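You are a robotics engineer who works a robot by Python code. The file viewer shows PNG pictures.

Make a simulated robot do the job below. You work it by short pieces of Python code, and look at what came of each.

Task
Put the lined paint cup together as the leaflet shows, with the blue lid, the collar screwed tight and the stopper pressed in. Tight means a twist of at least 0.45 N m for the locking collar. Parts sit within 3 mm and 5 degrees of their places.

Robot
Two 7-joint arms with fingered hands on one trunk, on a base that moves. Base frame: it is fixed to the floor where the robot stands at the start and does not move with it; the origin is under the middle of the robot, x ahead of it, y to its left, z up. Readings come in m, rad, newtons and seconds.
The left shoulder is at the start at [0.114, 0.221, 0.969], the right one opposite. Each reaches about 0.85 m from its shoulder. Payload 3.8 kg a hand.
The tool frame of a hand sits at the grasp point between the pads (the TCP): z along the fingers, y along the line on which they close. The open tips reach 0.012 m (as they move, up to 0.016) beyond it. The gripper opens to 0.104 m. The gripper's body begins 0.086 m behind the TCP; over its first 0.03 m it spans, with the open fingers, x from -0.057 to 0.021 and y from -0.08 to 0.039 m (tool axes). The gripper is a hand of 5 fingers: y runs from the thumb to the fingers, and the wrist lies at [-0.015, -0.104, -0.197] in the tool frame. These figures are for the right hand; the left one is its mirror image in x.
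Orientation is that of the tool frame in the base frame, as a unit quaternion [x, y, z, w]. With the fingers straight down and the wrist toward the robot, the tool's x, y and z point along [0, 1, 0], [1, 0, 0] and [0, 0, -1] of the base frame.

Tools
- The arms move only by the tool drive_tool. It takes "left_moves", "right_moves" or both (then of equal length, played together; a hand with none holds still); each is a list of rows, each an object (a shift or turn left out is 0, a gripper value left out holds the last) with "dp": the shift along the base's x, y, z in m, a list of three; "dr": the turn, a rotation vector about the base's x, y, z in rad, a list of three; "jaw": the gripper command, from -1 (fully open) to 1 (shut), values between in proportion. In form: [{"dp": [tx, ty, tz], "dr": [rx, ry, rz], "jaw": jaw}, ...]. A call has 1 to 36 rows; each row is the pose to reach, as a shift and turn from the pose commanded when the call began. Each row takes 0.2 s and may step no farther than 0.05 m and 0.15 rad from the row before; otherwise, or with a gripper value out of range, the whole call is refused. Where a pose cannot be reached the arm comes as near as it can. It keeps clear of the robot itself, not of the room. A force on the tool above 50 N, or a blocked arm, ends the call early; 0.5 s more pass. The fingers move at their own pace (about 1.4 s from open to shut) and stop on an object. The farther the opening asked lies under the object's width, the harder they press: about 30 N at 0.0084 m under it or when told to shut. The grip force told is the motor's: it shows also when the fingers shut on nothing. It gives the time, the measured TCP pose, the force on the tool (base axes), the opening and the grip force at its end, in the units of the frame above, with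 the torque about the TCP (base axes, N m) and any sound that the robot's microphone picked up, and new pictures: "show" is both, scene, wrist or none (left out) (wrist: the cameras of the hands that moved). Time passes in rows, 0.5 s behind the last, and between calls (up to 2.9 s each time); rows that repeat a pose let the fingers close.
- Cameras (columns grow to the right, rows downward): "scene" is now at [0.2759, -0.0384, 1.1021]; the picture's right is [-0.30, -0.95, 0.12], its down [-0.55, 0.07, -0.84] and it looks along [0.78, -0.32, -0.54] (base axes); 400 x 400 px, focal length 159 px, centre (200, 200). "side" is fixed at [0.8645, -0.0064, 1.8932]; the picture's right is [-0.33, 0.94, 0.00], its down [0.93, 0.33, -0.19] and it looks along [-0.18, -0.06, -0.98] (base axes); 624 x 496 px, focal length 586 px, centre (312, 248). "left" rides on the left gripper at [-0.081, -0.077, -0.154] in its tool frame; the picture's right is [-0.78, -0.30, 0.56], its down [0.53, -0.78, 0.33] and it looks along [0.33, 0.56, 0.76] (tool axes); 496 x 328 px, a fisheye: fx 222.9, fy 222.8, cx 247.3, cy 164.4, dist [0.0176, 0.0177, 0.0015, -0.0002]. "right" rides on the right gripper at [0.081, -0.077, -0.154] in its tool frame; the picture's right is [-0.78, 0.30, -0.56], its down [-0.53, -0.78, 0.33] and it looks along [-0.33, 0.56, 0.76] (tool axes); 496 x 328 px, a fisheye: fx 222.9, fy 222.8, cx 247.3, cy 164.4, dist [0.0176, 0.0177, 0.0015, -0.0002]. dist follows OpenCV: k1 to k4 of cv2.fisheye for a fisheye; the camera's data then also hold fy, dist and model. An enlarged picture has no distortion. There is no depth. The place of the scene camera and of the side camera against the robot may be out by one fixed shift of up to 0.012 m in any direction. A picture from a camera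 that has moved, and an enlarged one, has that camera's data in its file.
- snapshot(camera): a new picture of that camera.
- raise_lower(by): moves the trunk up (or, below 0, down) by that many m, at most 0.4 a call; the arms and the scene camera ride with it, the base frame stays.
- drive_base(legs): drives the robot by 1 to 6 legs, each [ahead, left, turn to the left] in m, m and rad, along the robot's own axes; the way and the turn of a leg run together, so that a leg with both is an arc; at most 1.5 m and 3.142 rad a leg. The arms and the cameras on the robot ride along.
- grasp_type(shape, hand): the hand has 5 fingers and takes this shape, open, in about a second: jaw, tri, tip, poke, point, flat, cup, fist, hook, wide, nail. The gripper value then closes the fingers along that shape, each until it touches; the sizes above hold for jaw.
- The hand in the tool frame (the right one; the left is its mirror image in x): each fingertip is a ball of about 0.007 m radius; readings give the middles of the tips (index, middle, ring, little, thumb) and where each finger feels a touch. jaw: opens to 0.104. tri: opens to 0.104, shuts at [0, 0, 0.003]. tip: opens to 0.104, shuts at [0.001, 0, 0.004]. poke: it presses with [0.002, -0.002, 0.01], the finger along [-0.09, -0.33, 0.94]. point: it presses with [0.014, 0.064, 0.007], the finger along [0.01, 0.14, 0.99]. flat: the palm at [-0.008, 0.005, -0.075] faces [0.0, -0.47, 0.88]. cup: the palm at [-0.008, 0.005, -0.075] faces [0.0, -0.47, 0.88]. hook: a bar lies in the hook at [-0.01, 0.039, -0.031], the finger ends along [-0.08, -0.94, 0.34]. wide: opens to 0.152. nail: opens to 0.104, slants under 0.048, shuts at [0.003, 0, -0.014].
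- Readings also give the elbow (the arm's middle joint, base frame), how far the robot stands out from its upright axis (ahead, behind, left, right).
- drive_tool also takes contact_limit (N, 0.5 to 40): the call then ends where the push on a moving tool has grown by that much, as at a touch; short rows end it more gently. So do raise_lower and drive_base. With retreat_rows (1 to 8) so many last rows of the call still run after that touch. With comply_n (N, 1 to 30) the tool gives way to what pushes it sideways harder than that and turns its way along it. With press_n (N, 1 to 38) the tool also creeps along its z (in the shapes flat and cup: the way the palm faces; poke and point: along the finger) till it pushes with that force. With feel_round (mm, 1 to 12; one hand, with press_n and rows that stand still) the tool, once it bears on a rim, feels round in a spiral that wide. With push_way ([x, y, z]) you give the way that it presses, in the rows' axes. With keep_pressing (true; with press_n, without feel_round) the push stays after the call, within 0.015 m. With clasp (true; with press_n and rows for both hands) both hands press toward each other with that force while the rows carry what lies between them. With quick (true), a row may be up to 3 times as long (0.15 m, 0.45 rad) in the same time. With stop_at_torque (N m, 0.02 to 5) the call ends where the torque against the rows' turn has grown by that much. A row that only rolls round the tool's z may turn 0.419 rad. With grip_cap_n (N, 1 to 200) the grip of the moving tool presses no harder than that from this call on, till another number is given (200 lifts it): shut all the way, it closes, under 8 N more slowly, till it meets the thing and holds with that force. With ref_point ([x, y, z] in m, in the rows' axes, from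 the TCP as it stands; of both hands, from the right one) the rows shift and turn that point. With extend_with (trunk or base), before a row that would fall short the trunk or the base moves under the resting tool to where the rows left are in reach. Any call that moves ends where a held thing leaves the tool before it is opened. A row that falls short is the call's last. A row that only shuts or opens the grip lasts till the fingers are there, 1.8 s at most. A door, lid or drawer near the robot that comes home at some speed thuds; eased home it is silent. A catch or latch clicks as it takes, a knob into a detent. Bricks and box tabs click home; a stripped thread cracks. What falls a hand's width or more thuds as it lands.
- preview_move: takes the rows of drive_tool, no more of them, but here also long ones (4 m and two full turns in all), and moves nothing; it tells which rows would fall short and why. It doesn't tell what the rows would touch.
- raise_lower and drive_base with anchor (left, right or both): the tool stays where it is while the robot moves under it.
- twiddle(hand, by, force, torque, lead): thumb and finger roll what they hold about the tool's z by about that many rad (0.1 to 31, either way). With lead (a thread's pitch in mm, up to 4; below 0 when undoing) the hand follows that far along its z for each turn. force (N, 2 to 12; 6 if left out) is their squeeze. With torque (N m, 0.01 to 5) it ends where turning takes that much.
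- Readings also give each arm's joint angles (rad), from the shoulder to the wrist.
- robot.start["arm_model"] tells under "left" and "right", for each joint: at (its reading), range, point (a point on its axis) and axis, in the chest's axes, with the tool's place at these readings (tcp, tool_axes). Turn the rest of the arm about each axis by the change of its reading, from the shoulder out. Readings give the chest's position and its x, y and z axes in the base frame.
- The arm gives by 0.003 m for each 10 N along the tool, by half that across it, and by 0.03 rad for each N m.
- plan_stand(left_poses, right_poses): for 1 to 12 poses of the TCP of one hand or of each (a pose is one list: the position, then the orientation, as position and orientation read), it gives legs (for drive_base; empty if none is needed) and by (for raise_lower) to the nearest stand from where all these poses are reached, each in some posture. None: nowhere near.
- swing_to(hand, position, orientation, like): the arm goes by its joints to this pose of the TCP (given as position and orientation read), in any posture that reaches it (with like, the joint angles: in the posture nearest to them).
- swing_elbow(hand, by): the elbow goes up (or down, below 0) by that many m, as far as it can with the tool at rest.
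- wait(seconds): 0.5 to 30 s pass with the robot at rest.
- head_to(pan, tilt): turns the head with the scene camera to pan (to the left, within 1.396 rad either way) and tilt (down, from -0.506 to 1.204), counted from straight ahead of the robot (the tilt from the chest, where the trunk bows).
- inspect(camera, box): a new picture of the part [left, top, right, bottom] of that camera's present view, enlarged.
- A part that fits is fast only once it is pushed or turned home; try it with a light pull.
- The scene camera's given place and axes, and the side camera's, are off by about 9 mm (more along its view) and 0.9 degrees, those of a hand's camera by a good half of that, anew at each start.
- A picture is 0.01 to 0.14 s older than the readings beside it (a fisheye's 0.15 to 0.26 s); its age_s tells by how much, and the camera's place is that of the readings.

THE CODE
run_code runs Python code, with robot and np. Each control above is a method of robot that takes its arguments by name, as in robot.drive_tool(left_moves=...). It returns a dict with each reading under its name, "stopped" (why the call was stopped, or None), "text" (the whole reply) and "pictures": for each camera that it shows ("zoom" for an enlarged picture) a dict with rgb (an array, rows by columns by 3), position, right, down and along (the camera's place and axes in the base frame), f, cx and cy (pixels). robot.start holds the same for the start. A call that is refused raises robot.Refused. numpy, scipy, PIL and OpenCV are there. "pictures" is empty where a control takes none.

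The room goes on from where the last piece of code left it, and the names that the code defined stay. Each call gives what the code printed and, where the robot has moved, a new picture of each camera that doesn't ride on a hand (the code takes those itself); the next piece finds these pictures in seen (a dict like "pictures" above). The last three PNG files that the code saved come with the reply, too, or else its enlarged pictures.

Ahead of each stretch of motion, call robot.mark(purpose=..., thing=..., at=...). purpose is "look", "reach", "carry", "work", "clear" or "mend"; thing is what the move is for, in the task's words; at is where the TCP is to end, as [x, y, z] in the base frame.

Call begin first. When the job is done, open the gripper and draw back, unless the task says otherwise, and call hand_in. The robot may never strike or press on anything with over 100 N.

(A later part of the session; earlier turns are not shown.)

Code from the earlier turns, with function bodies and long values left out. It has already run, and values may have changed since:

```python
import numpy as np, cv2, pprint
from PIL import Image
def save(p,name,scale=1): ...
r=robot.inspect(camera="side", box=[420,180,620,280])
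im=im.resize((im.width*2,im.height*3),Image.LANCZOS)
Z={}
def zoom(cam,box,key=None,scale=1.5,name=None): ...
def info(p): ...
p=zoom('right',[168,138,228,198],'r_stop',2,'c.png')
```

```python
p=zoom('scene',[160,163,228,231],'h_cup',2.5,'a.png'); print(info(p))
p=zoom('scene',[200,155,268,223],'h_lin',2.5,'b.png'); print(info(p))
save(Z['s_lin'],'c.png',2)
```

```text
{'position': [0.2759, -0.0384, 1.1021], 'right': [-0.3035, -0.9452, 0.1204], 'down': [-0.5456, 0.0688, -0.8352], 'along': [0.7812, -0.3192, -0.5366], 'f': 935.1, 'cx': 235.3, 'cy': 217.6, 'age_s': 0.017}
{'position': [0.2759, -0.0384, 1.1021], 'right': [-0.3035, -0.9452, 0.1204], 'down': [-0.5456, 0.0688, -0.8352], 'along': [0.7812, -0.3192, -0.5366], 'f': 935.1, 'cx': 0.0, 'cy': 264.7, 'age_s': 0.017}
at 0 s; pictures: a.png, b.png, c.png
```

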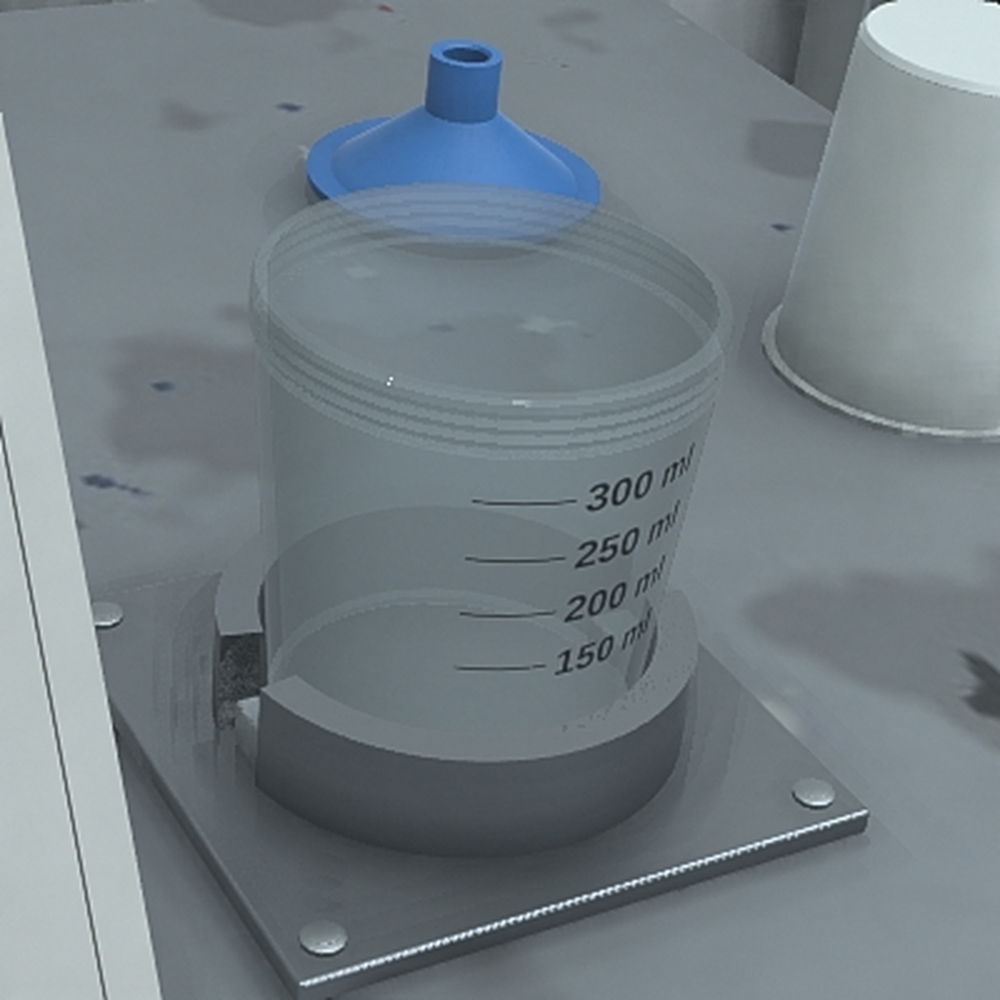

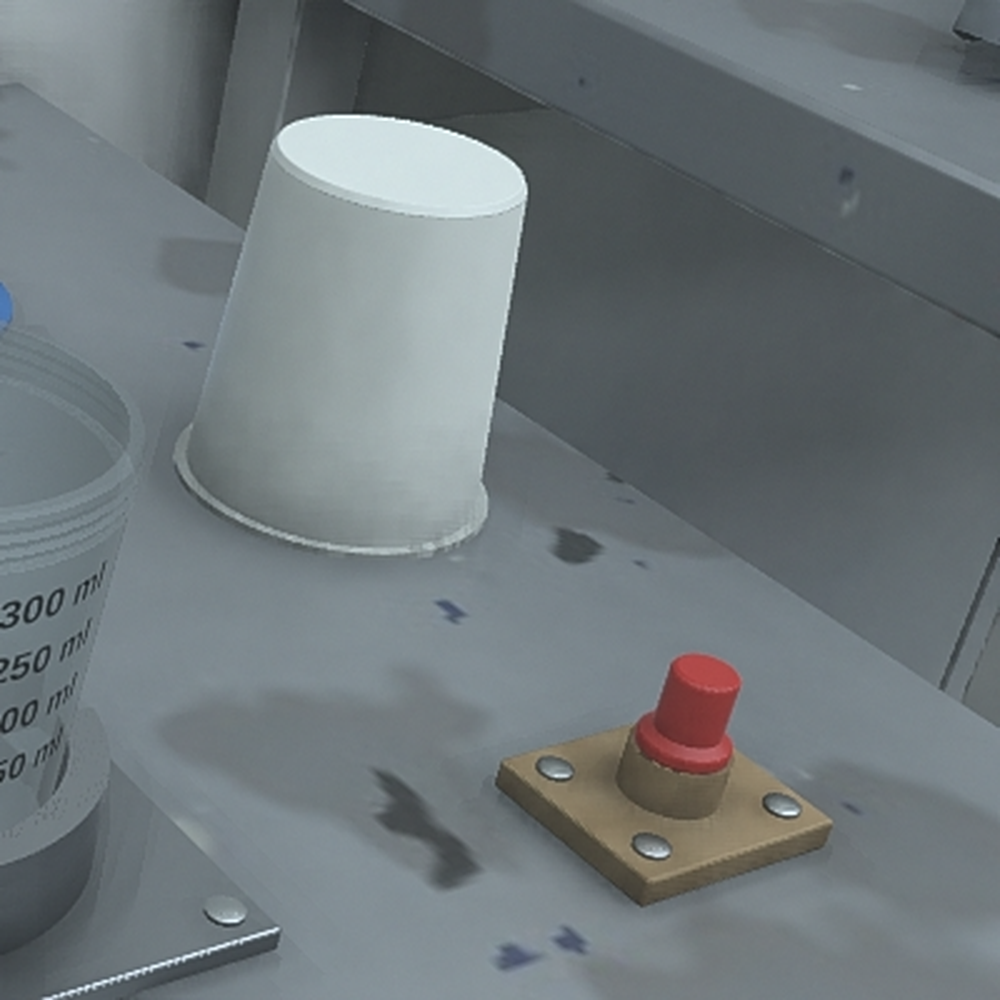

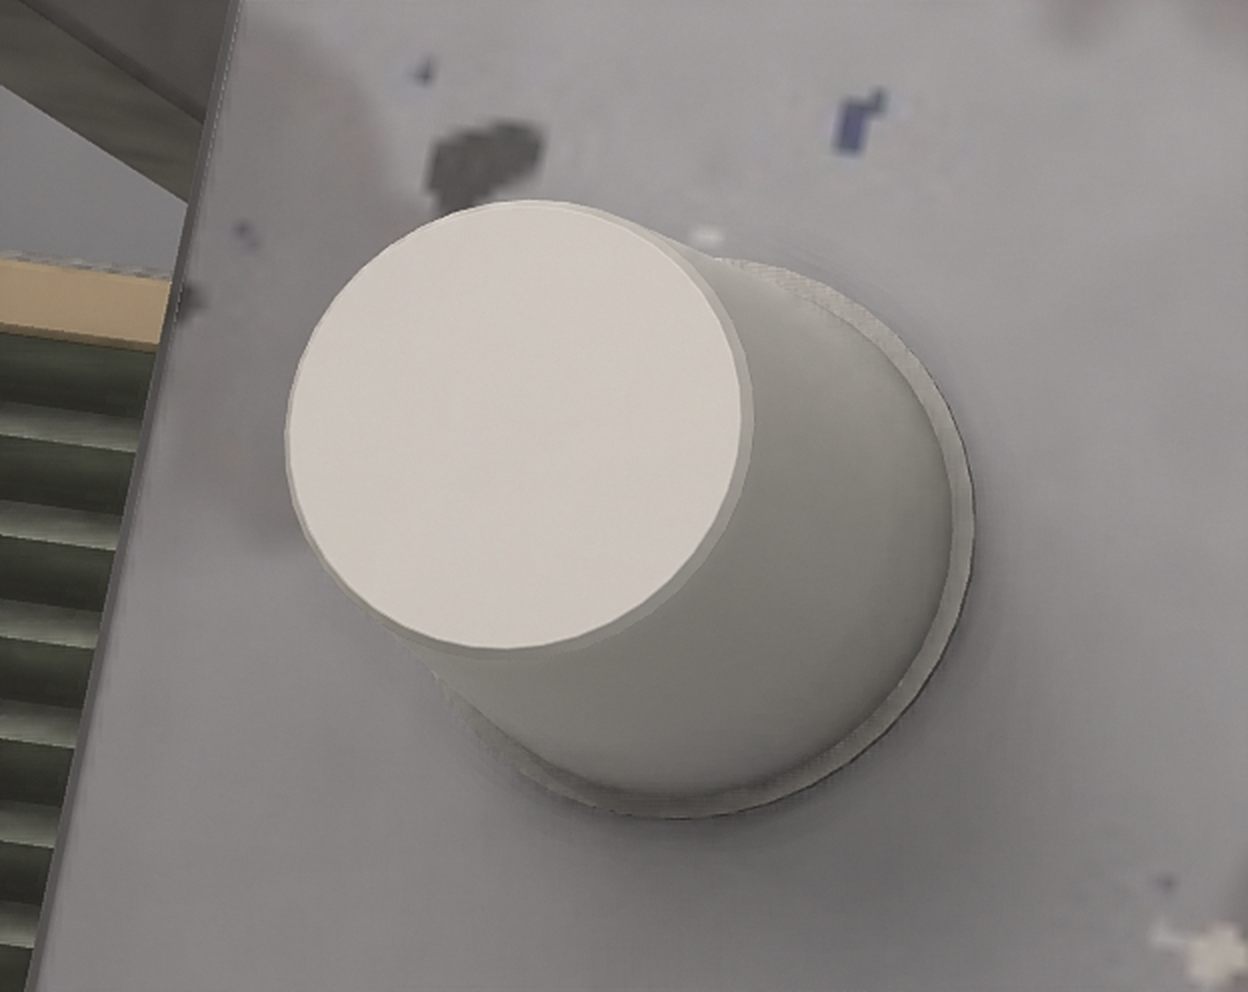

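```python
p=zoom('left',[355,45,455,145],'l_cup',2,'a.png'); print(info(p))
p=zoom('right',[112,0,167,45],'r_col',2,'b.png'); print(info(p))
save(Z['s_lid'],'c.png',2)
```

```text
{'position': [0.4241, 0.0159, 1.2194], 'right': [-0.2968, -0.7761, -0.5563], 'down': [-0.7774, 0.5347, -0.3314], 'along': [0.5547, 0.3342, -0.762], 'f': 533.1, 'cx': -279.1, 'cy': 495.8, 'age_s': 0.221}
{'position': [0.4035, -0.2721, 1.2122], 'right': [0.2949, -0.777, 0.5563], 'down': [-0.7774, -0.5336, -0.3332], 'along': [0.5557, -0.3342, -0.7613], 'f': 1141.6, 'cx': 969.5, 'cy': 1189.1, 'age_s': 0.224}
at 0 s; pictures: a.png, b.png, c.png
```

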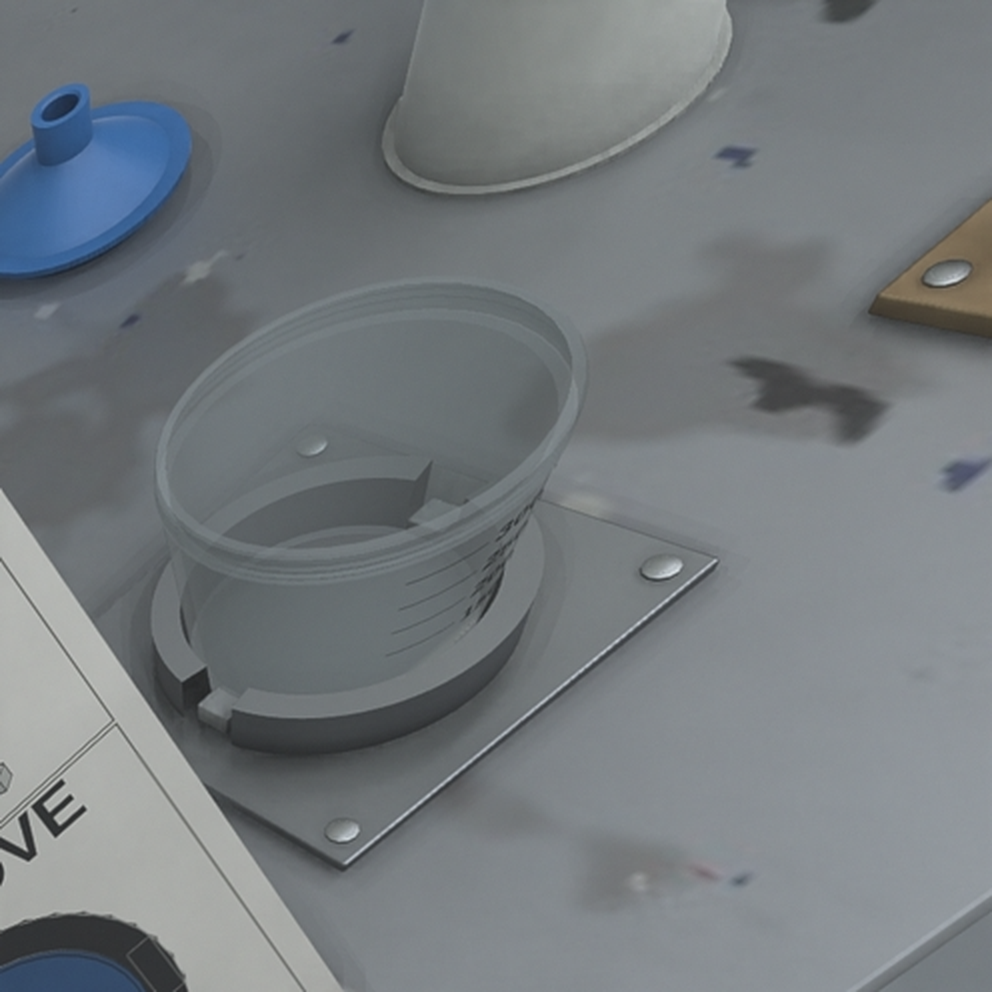

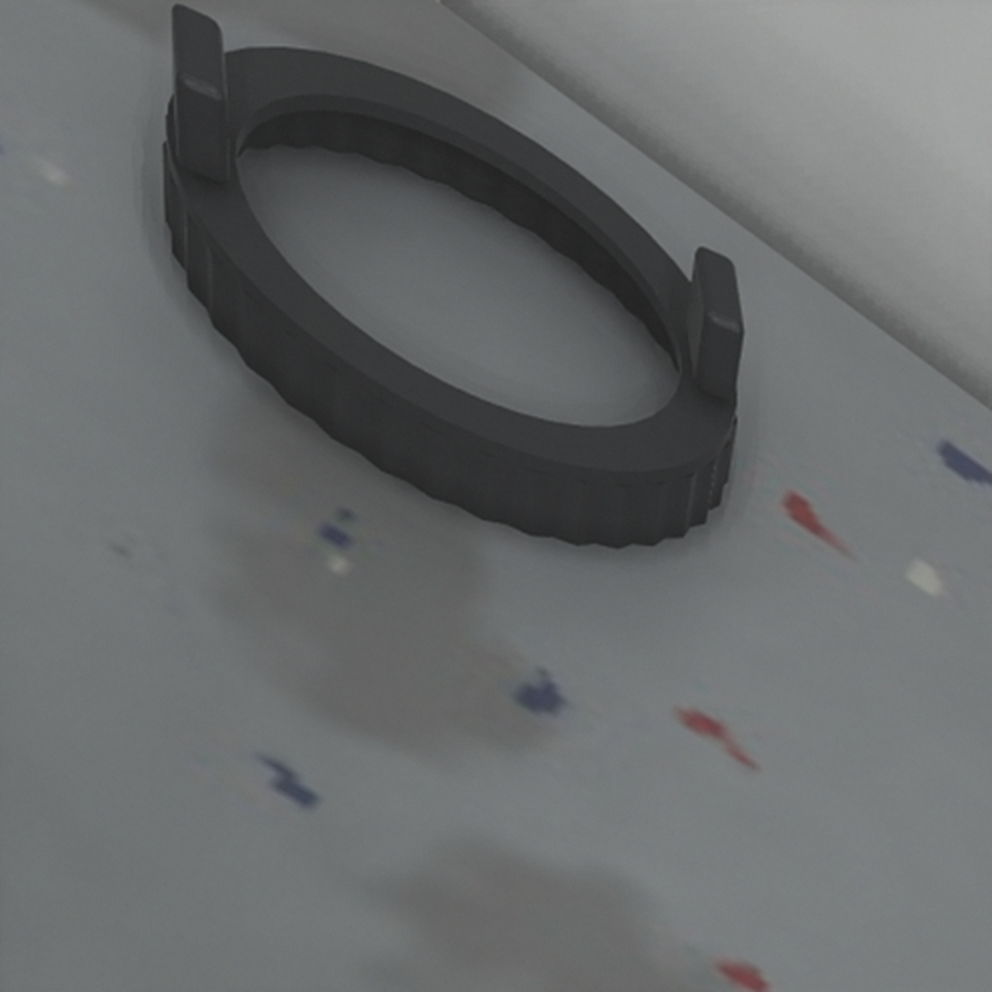

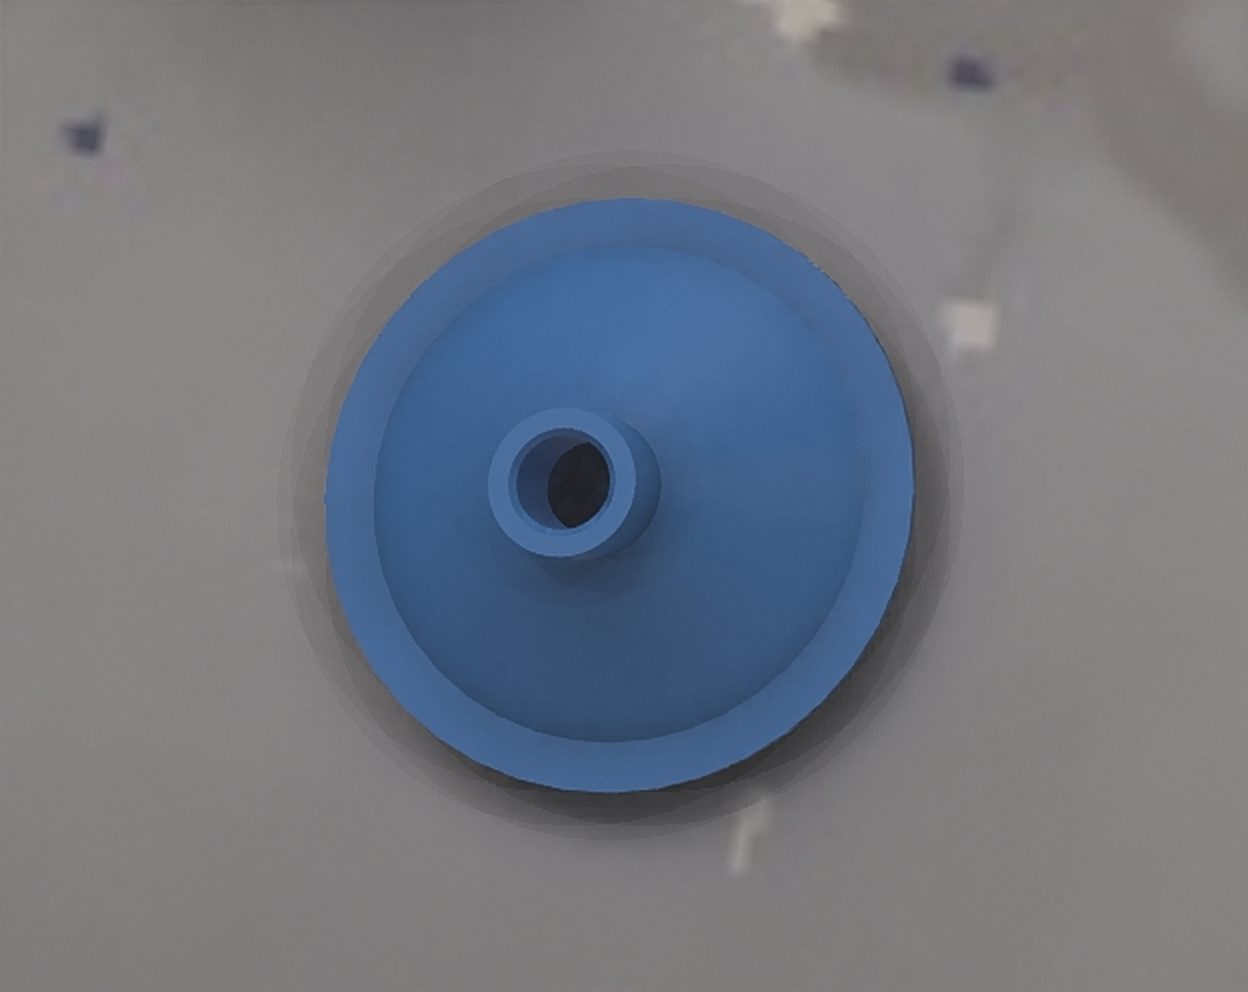

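```python
from scipy.spatial.transform import Rotation as Rot
from scipy.optimize import least_squares
np.set_printoptions(precision=4,suppress=True,linewidth=160)
CAM={'s':'side','r':'right','h':'scene','l':'left'}
OBS=[]
def ob(name,key,u,v,sc): OBS.append((name,key,(u+0.5)/sc-0.5+0.5,(v+0.5)/sc-0.5+0.5))
SC={'s':2,'r':2,'l':2,'h':2.5}
def obs(name,**kw):
    for k,(u,v) in kw.items(): OBS.append((name,k,u/SC[k[0]],v/SC[k[0]]))
obs('P1',s_cup=(374,162),r_cup=(688,855),h_cup=(813,793),l_cup=(661,567),h_lin=(226,910))
obs('P2',s_cup=(1054,251),r_cup=(197,665),h_cup=(323,937),l_cup=(342,830))
obs('P3',s_cup=(957,922),r_cup=(411,354),h_cup=(103,614))
obs('P4',s_cup=(264,829),r_cup=(821,556),l_cup=(313,446))
obs('A',s_stop=(509,376),r_stop=(642,661),h_lin=(782,805))
obs('B',s_stop=(762,409),r_stop=(336,549),h_lin=(651,846))
obs('C',s_stop=(728,595),r_stop=(401,329),h_lin=(555,768),l_cup=(947,273))
obs('D',s_stop=(474,562),r_stop=(694,447))
obs('stop',s_stop=(575,426),r_stop=(621,414),h_lin=(706,672))
obs('spout',s_lid=(562,482),r_lin=(352,154),h_cup=(466,53),l_cup=(61,107))
obs('lintop',s_lin=(515,427),r_lin=(647,585),h_lin=(402,161))
obs('t1',s_lid=(970,72),r_lin=(58,381),h_cup=(162,386),l_cup=(130,320))
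obs('t2',s_lid=(85,135),h_cup=(782,227),h_lin=(194,344),l_cup=(343,37))
obs('t3',s_lid=(969,324),r_lin=(74,267),l_cup=(46,311),h_cup=(358,271))
obs('t4',s_lin=(853,128),h_lin=(450,610),l_cup=(737,156))
obs('t5',s_stop=(975,387),r_stop=(40,563),h_lin=(570,940))
obs('t6',s_stop=(352,371),r_stop=(804,748),h_lin=(851,808))
obs('tabL',s_col=(911,405),r_col=(198,48))
obs('tabR',s_col=(333,593),r_col=(717,285))
obs('t7',s_col=(645,20),r_col=(335,535))
ERR={c:np.zeros(6) for c in 'srhl'}
def campose(p,e):
    R=np.array([p['right'],p['down'],p['along']]).T
    u,_,vt=np.linalg.svd(R); R=u@vt
    return np.array(p['position'])+R@e[:3], R@Rot.from_rotvec(e[3:]).as_matrix()
def proj(p,X,e):
    c,R=campose(p,e); q=(np.atleast_2d(X)-c)@R
    if p.get('model')=='fisheye':
        r=np.hypot(q[:,0],q[:,1]); th=np.arctan2(r,q[:,2]); k=p['dist']
        td=th*(1+k[0]*th**2+k[1]*th**4+k[2]*th**6+k[3]*th**8)
        return np.c_[p['cx']+p['f']*td*q[:,0]/r,p['cy']+p['fy']*td*q[:,1]/r]
    return np.c_[p['cx']+p['f']*q[:,0]/q[:,2],p['cy']+p['f']*q[:,1]/q[:,2]]
def ray(p,u,v,e):
    c,R=campose(p,e); d=R@np.array([(u-p['cx'])/p['f'],(v-p['cy'])/p['f'],1]); return c,d/np.linalg.norm(d)
def onz(key,u,v,z,sc=None):
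    sc=sc or SC[key[0]]
    c,d=ray(Z[key],u/sc,v/sc,ERR[key[0]]); return c+d*(z-c[2])/d[2]
def tri(name):
    A=np.zeros((3,3));b=np.zeros(3)
    for n,k,u,v in OBS:
        if n==name:
            c,d=ray(Z[k],u,v,ERR[k[0]]); M=np.eye(3)-np.outer(d,d); A+=M;b+=M@c
    return np.linalg.solve(A,b)
SIG={'s':[.008,.008,.012,.01,.01,.01],'h':[.008,.008,.01,.01,.01,.01],'r':[.003,.003,.004,.005,.005,.005],'l':[.003,.003,.004,.005,.005,.005]}
EXTRA=[]
def BA(verbose=True):
    global PT
    names=sorted({o[0] for o in OBS}); x0=np.r_[np.concatenate([ERR[c] for c in 'srhl']),np.concatenate([tri(n) for n in names])]
    def res(x):
        E={c:x[6*i:6*i+6] for i,c in enumerate('srhl')}; P={n:x[24+3*i:27+3*i] for i,n in enumerate(names)}
        r=[]
        for n,k,u,v in OBS:
            s=2.0 if n[0]=='t' and n[1].isdigit() else 1.0
            r+=list((proj(Z[k],P[n],E[k[0]])[0]-[u,v])/s)
        for c in 'srhl': r+=list(E[c]/SIG[c])
        for grp,s in (([n for n in names if n[0]=='t' and n[1].isdigit()],.0003),(['P1','P2','P3','P4'],.0002),(['A','B','C','D'],.0002)):
            zs=np.array([P[n][2] for n in grp]); r+=list((zs-zs.mean())/s)
        for f in EXTRA: r+=list(f(E,P))
        return np.array(r)
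    s=least_squares(res,x0,loss='soft_l1',f_scale=2,x_scale=0.001)
    x=s.x
    for i,c in enumerate('srhl'): ERR[c]=x[6*i:6*i+6]
    PT={n:x[24+3*i:27+3*i] for i,n in enumerate(names)}
    cov=np.linalg.inv(s.jac.T@s.jac); sd=np.sqrt(np.diag(cov))
    if verbose:
        for i,c in enumerate('srhl'): print(c,ERR[c],sd[6*i:6*i+6])
        for i,n in enumerate(names): print(n,PT[n],sd[24+3*i:27+3*i])
        rr=res(x)[:2*len(OBS)].reshape(-1,2); print('rms',np.sqrt((rr**2).mean()))
        for o,q in zip(OBS,rr):
            if np.abs(q).max()>2: print(o,q)
BA()
```

```text
s [ 0.0074 -0.0057  0.0079  0.0008  0.0042 -0.0087] [0.0052 0.0056 0.0083 0.0041 0.0046 0.0035]
r [ 0.001   0.0007  0.0051  0.0011 -0.0013  0.0015] [0.0025 0.0025 0.0031 0.003  0.0034 0.003 ]
h [-0.0014  0.0033 -0.0135  0.0028  0.0093  0.0104] [0.0029 0.0036 0.0031 0.0033 0.0041 0.003 ]
l [-0.002  -0.0009 -0.0008  0.0016 -0.0033  0.0003] [0.0026 0.0024 0.003  0.0035 0.0038 0.0036]
A [ 0.6055 -0.3728  0.8158] [0.0035 0.0037 0.0056]
B [ 0.5968 -0.3322  0.8158] [0.0034 0.0034 0.0056]
C [ 0.6277 -0.3257  0.8159] [0.0037 0.0033 0.0056]
D [ 0.6363 -0.3663  0.8158] [0.0038 0.0037 0.0056]
P1 [ 0.5947 -0.2287  0.8145] [0.0034 0.0027 0.0056]
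P2 [ 0.5716 -0.1209  0.8146] [0.0032 0.0024 0.0056]
P3 [ 0.6796 -0.0977  0.8146] [0.004  0.0025 0.0056]
P4 [ 0.7027 -0.2056  0.8146] [0.0042 0.0027 0.0056]
lintop [ 0.7798 -0.3426  0.9017] [0.0049 0.0035 0.0048]
spout [ 0.8911 -0.2359  0.856 ] [0.006  0.003  0.0053]
stop [ 0.6167 -0.3494  0.8466] [0.0036 0.0035 0.0053]
t1 [ 0.813  -0.2109  0.8068] [0.0053 0.0029 0.0058]
t2 [ 0.8686 -0.3372  0.8068] [0.0059 0.0037 0.0058]
t3 [ 0.8493 -0.1969  0.8068] [0.0056 0.0029 0.0058]
t4 [ 0.7093 -0.344   0.8068] [0.0044 0.0036 0.0058]
t5 [ 0.5796 -0.304   0.8068] [0.0033 0.0032 0.0058]
t6 [ 0.6115 -0.4001  0.8068] [0.0036 0.004  0.0058]
t7 [0.8545 0.0197 0.8066] [0.0057 0.0032 0.0058]
tabL [0.8938 0.074  0.8431] [0.006  0.0036 0.0056]
tabR [0.9473 0.0038 0.8426] [0.0066 0.0032 0.0056]
rms 5.044284401205779
('t1', 'h_cup', 64.8, 154.4) [ 55.7789 -11.325 ]
at 0 s; pictures: none, as the robot has not moved
```

```python
OBS=[o for o in OBS if not(o[0]=='t1' and o[1]=='h_cup')]
BA(False)
def fitcirc(d,x0,fixz=None):
    def res(x):
        z=x[2] if fixz is None else fixz
        r=[]
        for k,pts in d.items():
            for u,v in pts:
                q=onz(k,u,v,z); r.append(np.hypot(*(q[:2]-x[:2]))-x[3])
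        r.append((x[2]-z))
        return np.array(r)
    s=least_squares(res,x0,x_scale=.001); return s.x, np.sqrt((s.fun**2).mean())
print('cup inner',fitcirc({'s_cup':[(322,385),(620,101),(912,385),(620,680)],'r_cup':[(353,310),(500,199),(797,425),(640,531)],'h_cup':[(268,280),(718,312),(540,394),(450,193)],'l_cup':[(168,485),(571,375),(300,547),(440,287)]},[.637,-.163,.9,.04]))
print('cup outer',fitcirc({'s_cup':[(305,385),(620,85),(929,385)],'r_cup':[(336,310),(500,187),(811,425)],'h_cup':[(250,290),(734,315),(450,183)],'l_cup':[(155,485),(586,370),(440,277)]},[.637,-.163,.9,.04]))
print('liner top',fitcirc({'s_lin':[(285,435),(530,199),(754,425),(500,661)],'r_lin':[(514,530),(597,456),(772,645),(695,727)],'h_lin':[(272,145),(527,190),(450,218),(350,115)]},[.78,-.34,.9,.03]))
print('liner flange',fitcirc({'s_lin':[(974,520),(680,819),(900,340),(870,742),(520,775)],'r_lin':[(287,755),(490,958),(340,878),(590,905)],'h_lin':[(173,458),(488,505),(380,555)],'l_cup':[(382,145),(470,195),(732,35)]},[.78,-.34,.81,.04]))
print('lid',fitcirc({'s_lid':[(326,505),(630,198),(913,480),(610,792)],'r_lin':[(125,195),(210,115),(441,325),(350,409)],'h_cup':[(306,168),(600,185)],'l_cup':[(191,145),(140,101)]},[.89,-.236,.81,.04]))
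print('spout o',fitcirc({'s_lid':[(488,485),(565,407),(636,480),(560,557)]},[.89,-.236,.81,.04],PT['spout'][2]))
print('spout i',fitcirc({'s_lid':[(515,485),(565,432),(610,480),(560,531)]},[.89,-.236,.81,.04],PT['spout'][2]))
print('collar in',fitcirc({'s_col':[(360,490),(620,225),(884,495),(620,764)],'r_col':[(237,160),(330,95),(680,385),(600,426)]},[.92,.04,.825,.04]))
print('collar out',fitcirc({'s_col':[(287,490),(620,148),(957,495),(620,843)],'r_col':[(275,47),(630,471),(480,108)]},[.92,.04,.825,.05]))
print('stop top',fitcirc({'s_stop':[(527,428),(578,379),(625,424),(572,474)]},[.61,-.35,.81,.01],PT['stop'][2]))
print('stop flange',fitcirc({'s_stop':[(532,465),(669,460),(600,526)],'r_stop':[(477,460),(570,548),(642,495)],'h_lin':[(637,738),(733,752),(695,770)]},[.61,-.35,.83,.01]))
for n in ['stop','spout','lintop','tabL','tabR','t1']: print(n,PT[n])
print(np.mean([PT[n] for n in ['P1','P2','P3','P4']],0))
# leaflet corners
r=robot.snapshot(camera='side'); Z['s_full']=r['pictures']['side']
r=robot.snapshot(camera='scene'); Z['h_full']=r['pictures']['scene']
def tri2(l):
    A=np.zeros((3,3));b=np.zeros(3)
    for k,u,v in l:
        c,d=ray(Z[k],u,v,ERR[k[0]]); M=np.eye(3)-np.outer(d,d); A+=M;b+=M@c
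    return np.linalg.solve(A,b)
print('leaflet top right',tri2([('s_full',318,225),('h_full',149,112)]),'bottom right',tri2([('s_full',327,182),('h_full',173,243)]))
zt=PT['t1'][2]
for u,v in [(313,279),(537,307),(132,124),(563,178),(69,432),(546,495),(69,151),(0,142),(15,400)]: print((u,v),onz('s_full',u,v,zt,1))
print(onz('s_full',607,262,1.03,1))
```

```text
cup inner (array([ 0.6379, -0.1634,  0.9111,  0.0422]), np.float64(0.0007261120088902712))
cup outer (array([ 0.6376, -0.1633,  0.9114,  0.0452]), np.float64(0.0003301035913935596))
liner top (array([ 0.7796, -0.3427,  0.901 ,  0.0343]), np.float64(0.0008334411011483176))
liner flange (array([ 0.7796, -0.3425,  0.8087,  0.0449]), np.float64(0.000248565255506589))
lid (array([ 0.891 , -0.2359,  0.8179,  0.0448]), np.float64(0.0003545951177187532))
spout o (array([ 0.8909, -0.2359,  0.856 ,  0.0109]), np.float64(2.512792316153264e-05))
spout i (array([ 0.8908, -0.2359,  0.856 ,  0.0071]), np.float64(0.00010377911729133493))
collar in (array([0.9208, 0.0387, 0.8256, 0.0388]), np.float64(0.00027435984093545393))
collar out (array([0.9207, 0.0389, 0.8258, 0.0498]), np.float64(0.0002193464235088452))
stop top (array([ 0.6167, -0.3491,  0.8467,  0.0077]), np.float64(5.464375688750336e-05))
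stop flange (array([ 0.6164, -0.3495,  0.8283,  0.0109]), np.float64(7.706515032246188e-05))
stop [ 0.6166 -0.3494  0.8467]
spout [ 0.891 -0.236  0.856]
lintop [ 0.7797 -0.3426  0.9017]
tabL [0.8937 0.0738 0.8432]
tabR [0.9471 0.0037 0.8427]
t1 [ 0.8129 -0.2113  0.8072]
[ 0.637  -0.1633  0.8146]
leaflet top right [ 0.6665 -0.0559  1.0702] bottom right [ 0.5217 -0.0865  0.814 ]
(313, 279) [ 0.7057 -0.0473  0.8072]
(537, 307) [0.6143 0.3586 0.8072]
(132, 124) [ 0.5382 -0.4837  0.8072]
(563, 178) [0.3572 0.3392 0.8072]
(69, 432) [ 1.1077 -0.3593  0.8072]
(546, 495) [0.9239 0.4608 0.8072]
(69, 151) [ 0.631  -0.5761  0.8072]
(0, 142) [ 0.6598 -0.7093  0.8072]
(15, 400) [ 1.0902 -0.4722  0.8072]
[0.5642 0.3644 1.03  ]
at 0 s; pictures: none, as the robot has not moved
```

```python
p=zoom('left',[330,200,496,328],'l_base',2,'a.png'); print(info(p))
p=zoom('right',[0,150,200,328],'r_base',2,'b.png'); print(info(p))
p=zoom('scene',[0,130,330,400],'h_tab',2.5,'c.png'); print(info(p))
```

```text
{'position': [0.4241, 0.0159, 1.2194], 'right': [-0.2968, -0.7761, -0.5563], 'down': [-0.7774, 0.5347, -0.3314], 'along': [0.5547, 0.3342, -0.762], 'f': 251.0, 'cx': -42.5, 'cy': -42.5, 'age_s': 0.221}
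{'position': [0.4035, -0.2721, 1.2122], 'right': [0.2949, -0.777, 0.5563], 'down': [-0.7774, -0.5336, -0.3332], 'along': [0.5557, -0.3342, -0.7613], 'f': 220.5, 'cx': 472.7, 'cy': 22.9, 'age_s': 0.224}
{'position': [0.2759, -0.0384, 1.1021], 'right': [-0.3035, -0.9452, 0.1204], 'down': [-0.5456, 0.0688, -0.8352], 'along': [0.7812, -0.3192, -0.5366], 'f': 192.7, 'cx': 242.4, 'cy': 157.6, 'age_s': 0.017}
at 0 s; pictures: a.png, b.png, c.png
```

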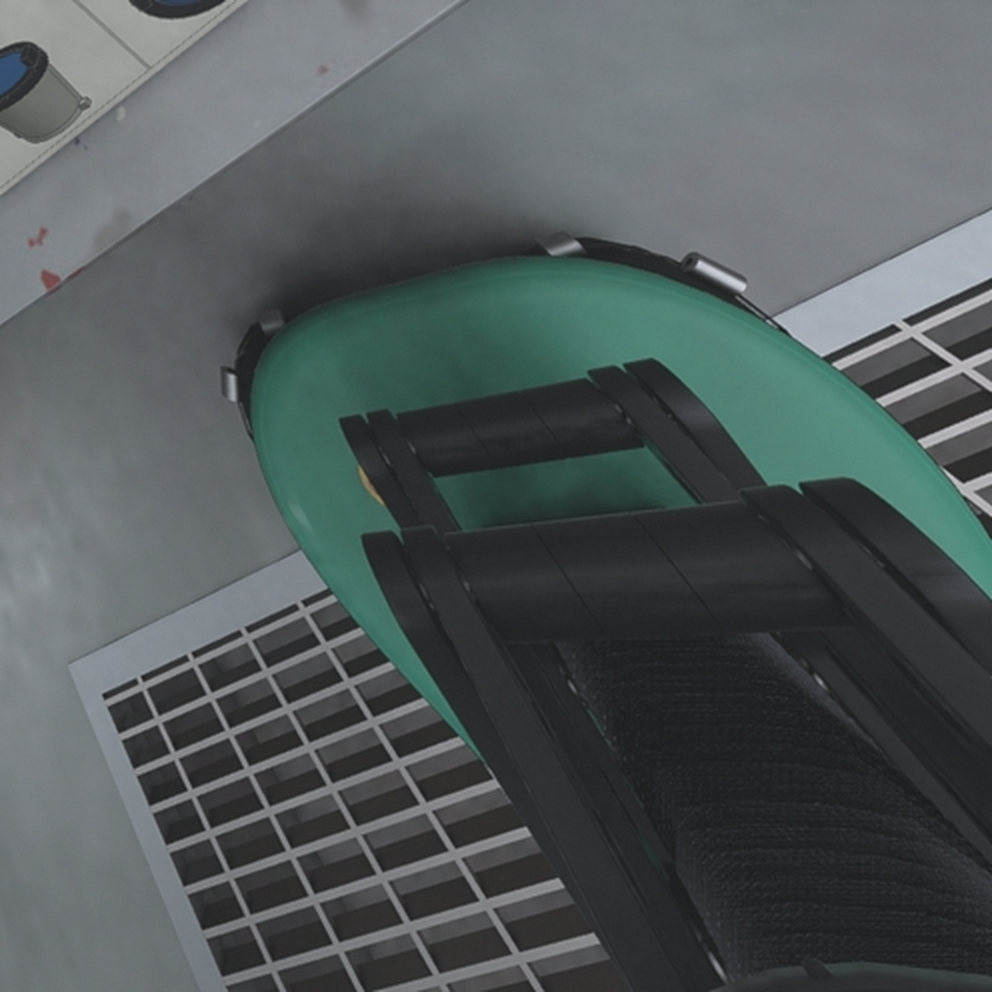

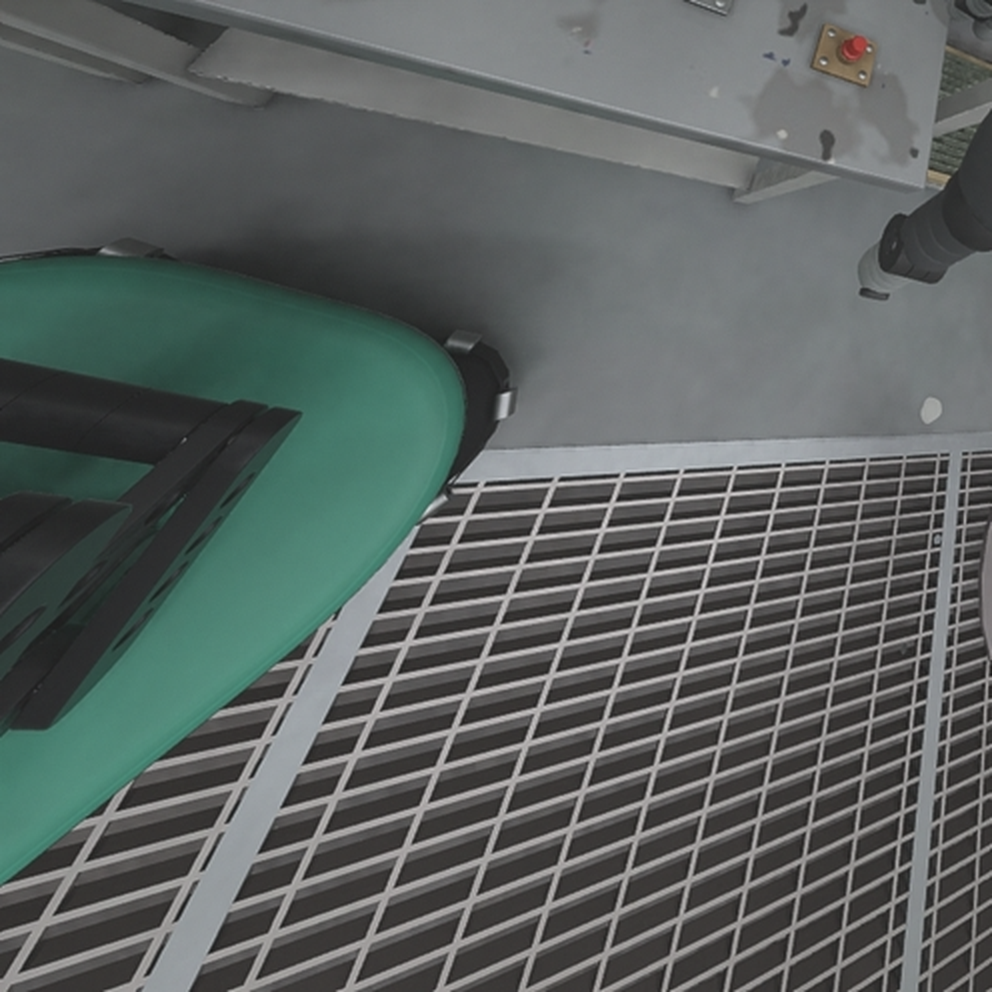

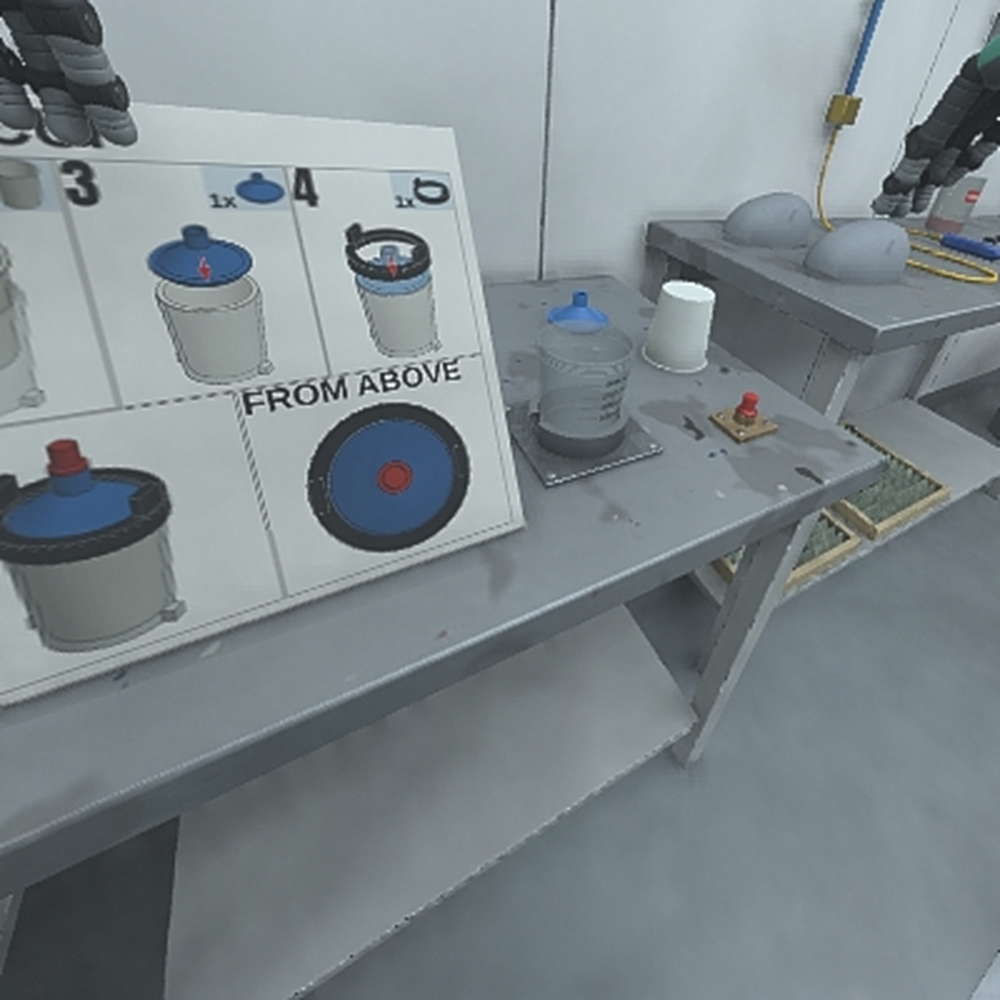

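```python
p=zoom('side',[280,0,624,220],'s_rob',2,'a.png'); print(info(p))
p=zoom('side',[0,250,320,496],'s_wall',2,'b.png'); print(info(p))
p=zoom('side',[90,0,240,120],'s_rhand',2,'c.png'); print(info(p))
```

```text
{'position': [0.8645, -0.0064, 1.8932], 'right': [-0.3321, 0.9432, 0.0], 'down': [0.9253, 0.3258, -0.1944], 'along': [-0.1834, -0.0646, -0.9809], 'f': 1063.9, 'cx': 58.0, 'cy': 449.9, 'age_s': 0.076}
{'position': [0.8645, -0.0064, 1.8932], 'right': [-0.3321, 0.9432, 0.0], 'down': [0.9253, 0.3258, -0.1944], 'along': [-0.1834, -0.0646, -0.9809], 'f': 1143.7, 'cx': 608.4, 'cy': 12.4, 'age_s': 0.076}
{'position': [0.8645, -0.0064, 1.8932], 'right': [-0.3321, 0.9432, 0.0], 'down': [0.9253, 0.3258, -0.1944], 'along': [-0.1834, -0.0646, -0.9809], 'f': 2424.3, 'cx': 919.6, 'cy': 1025.1, 'age_s': 0.076}
at 0 s; pictures: a.png, b.png, c.png
```

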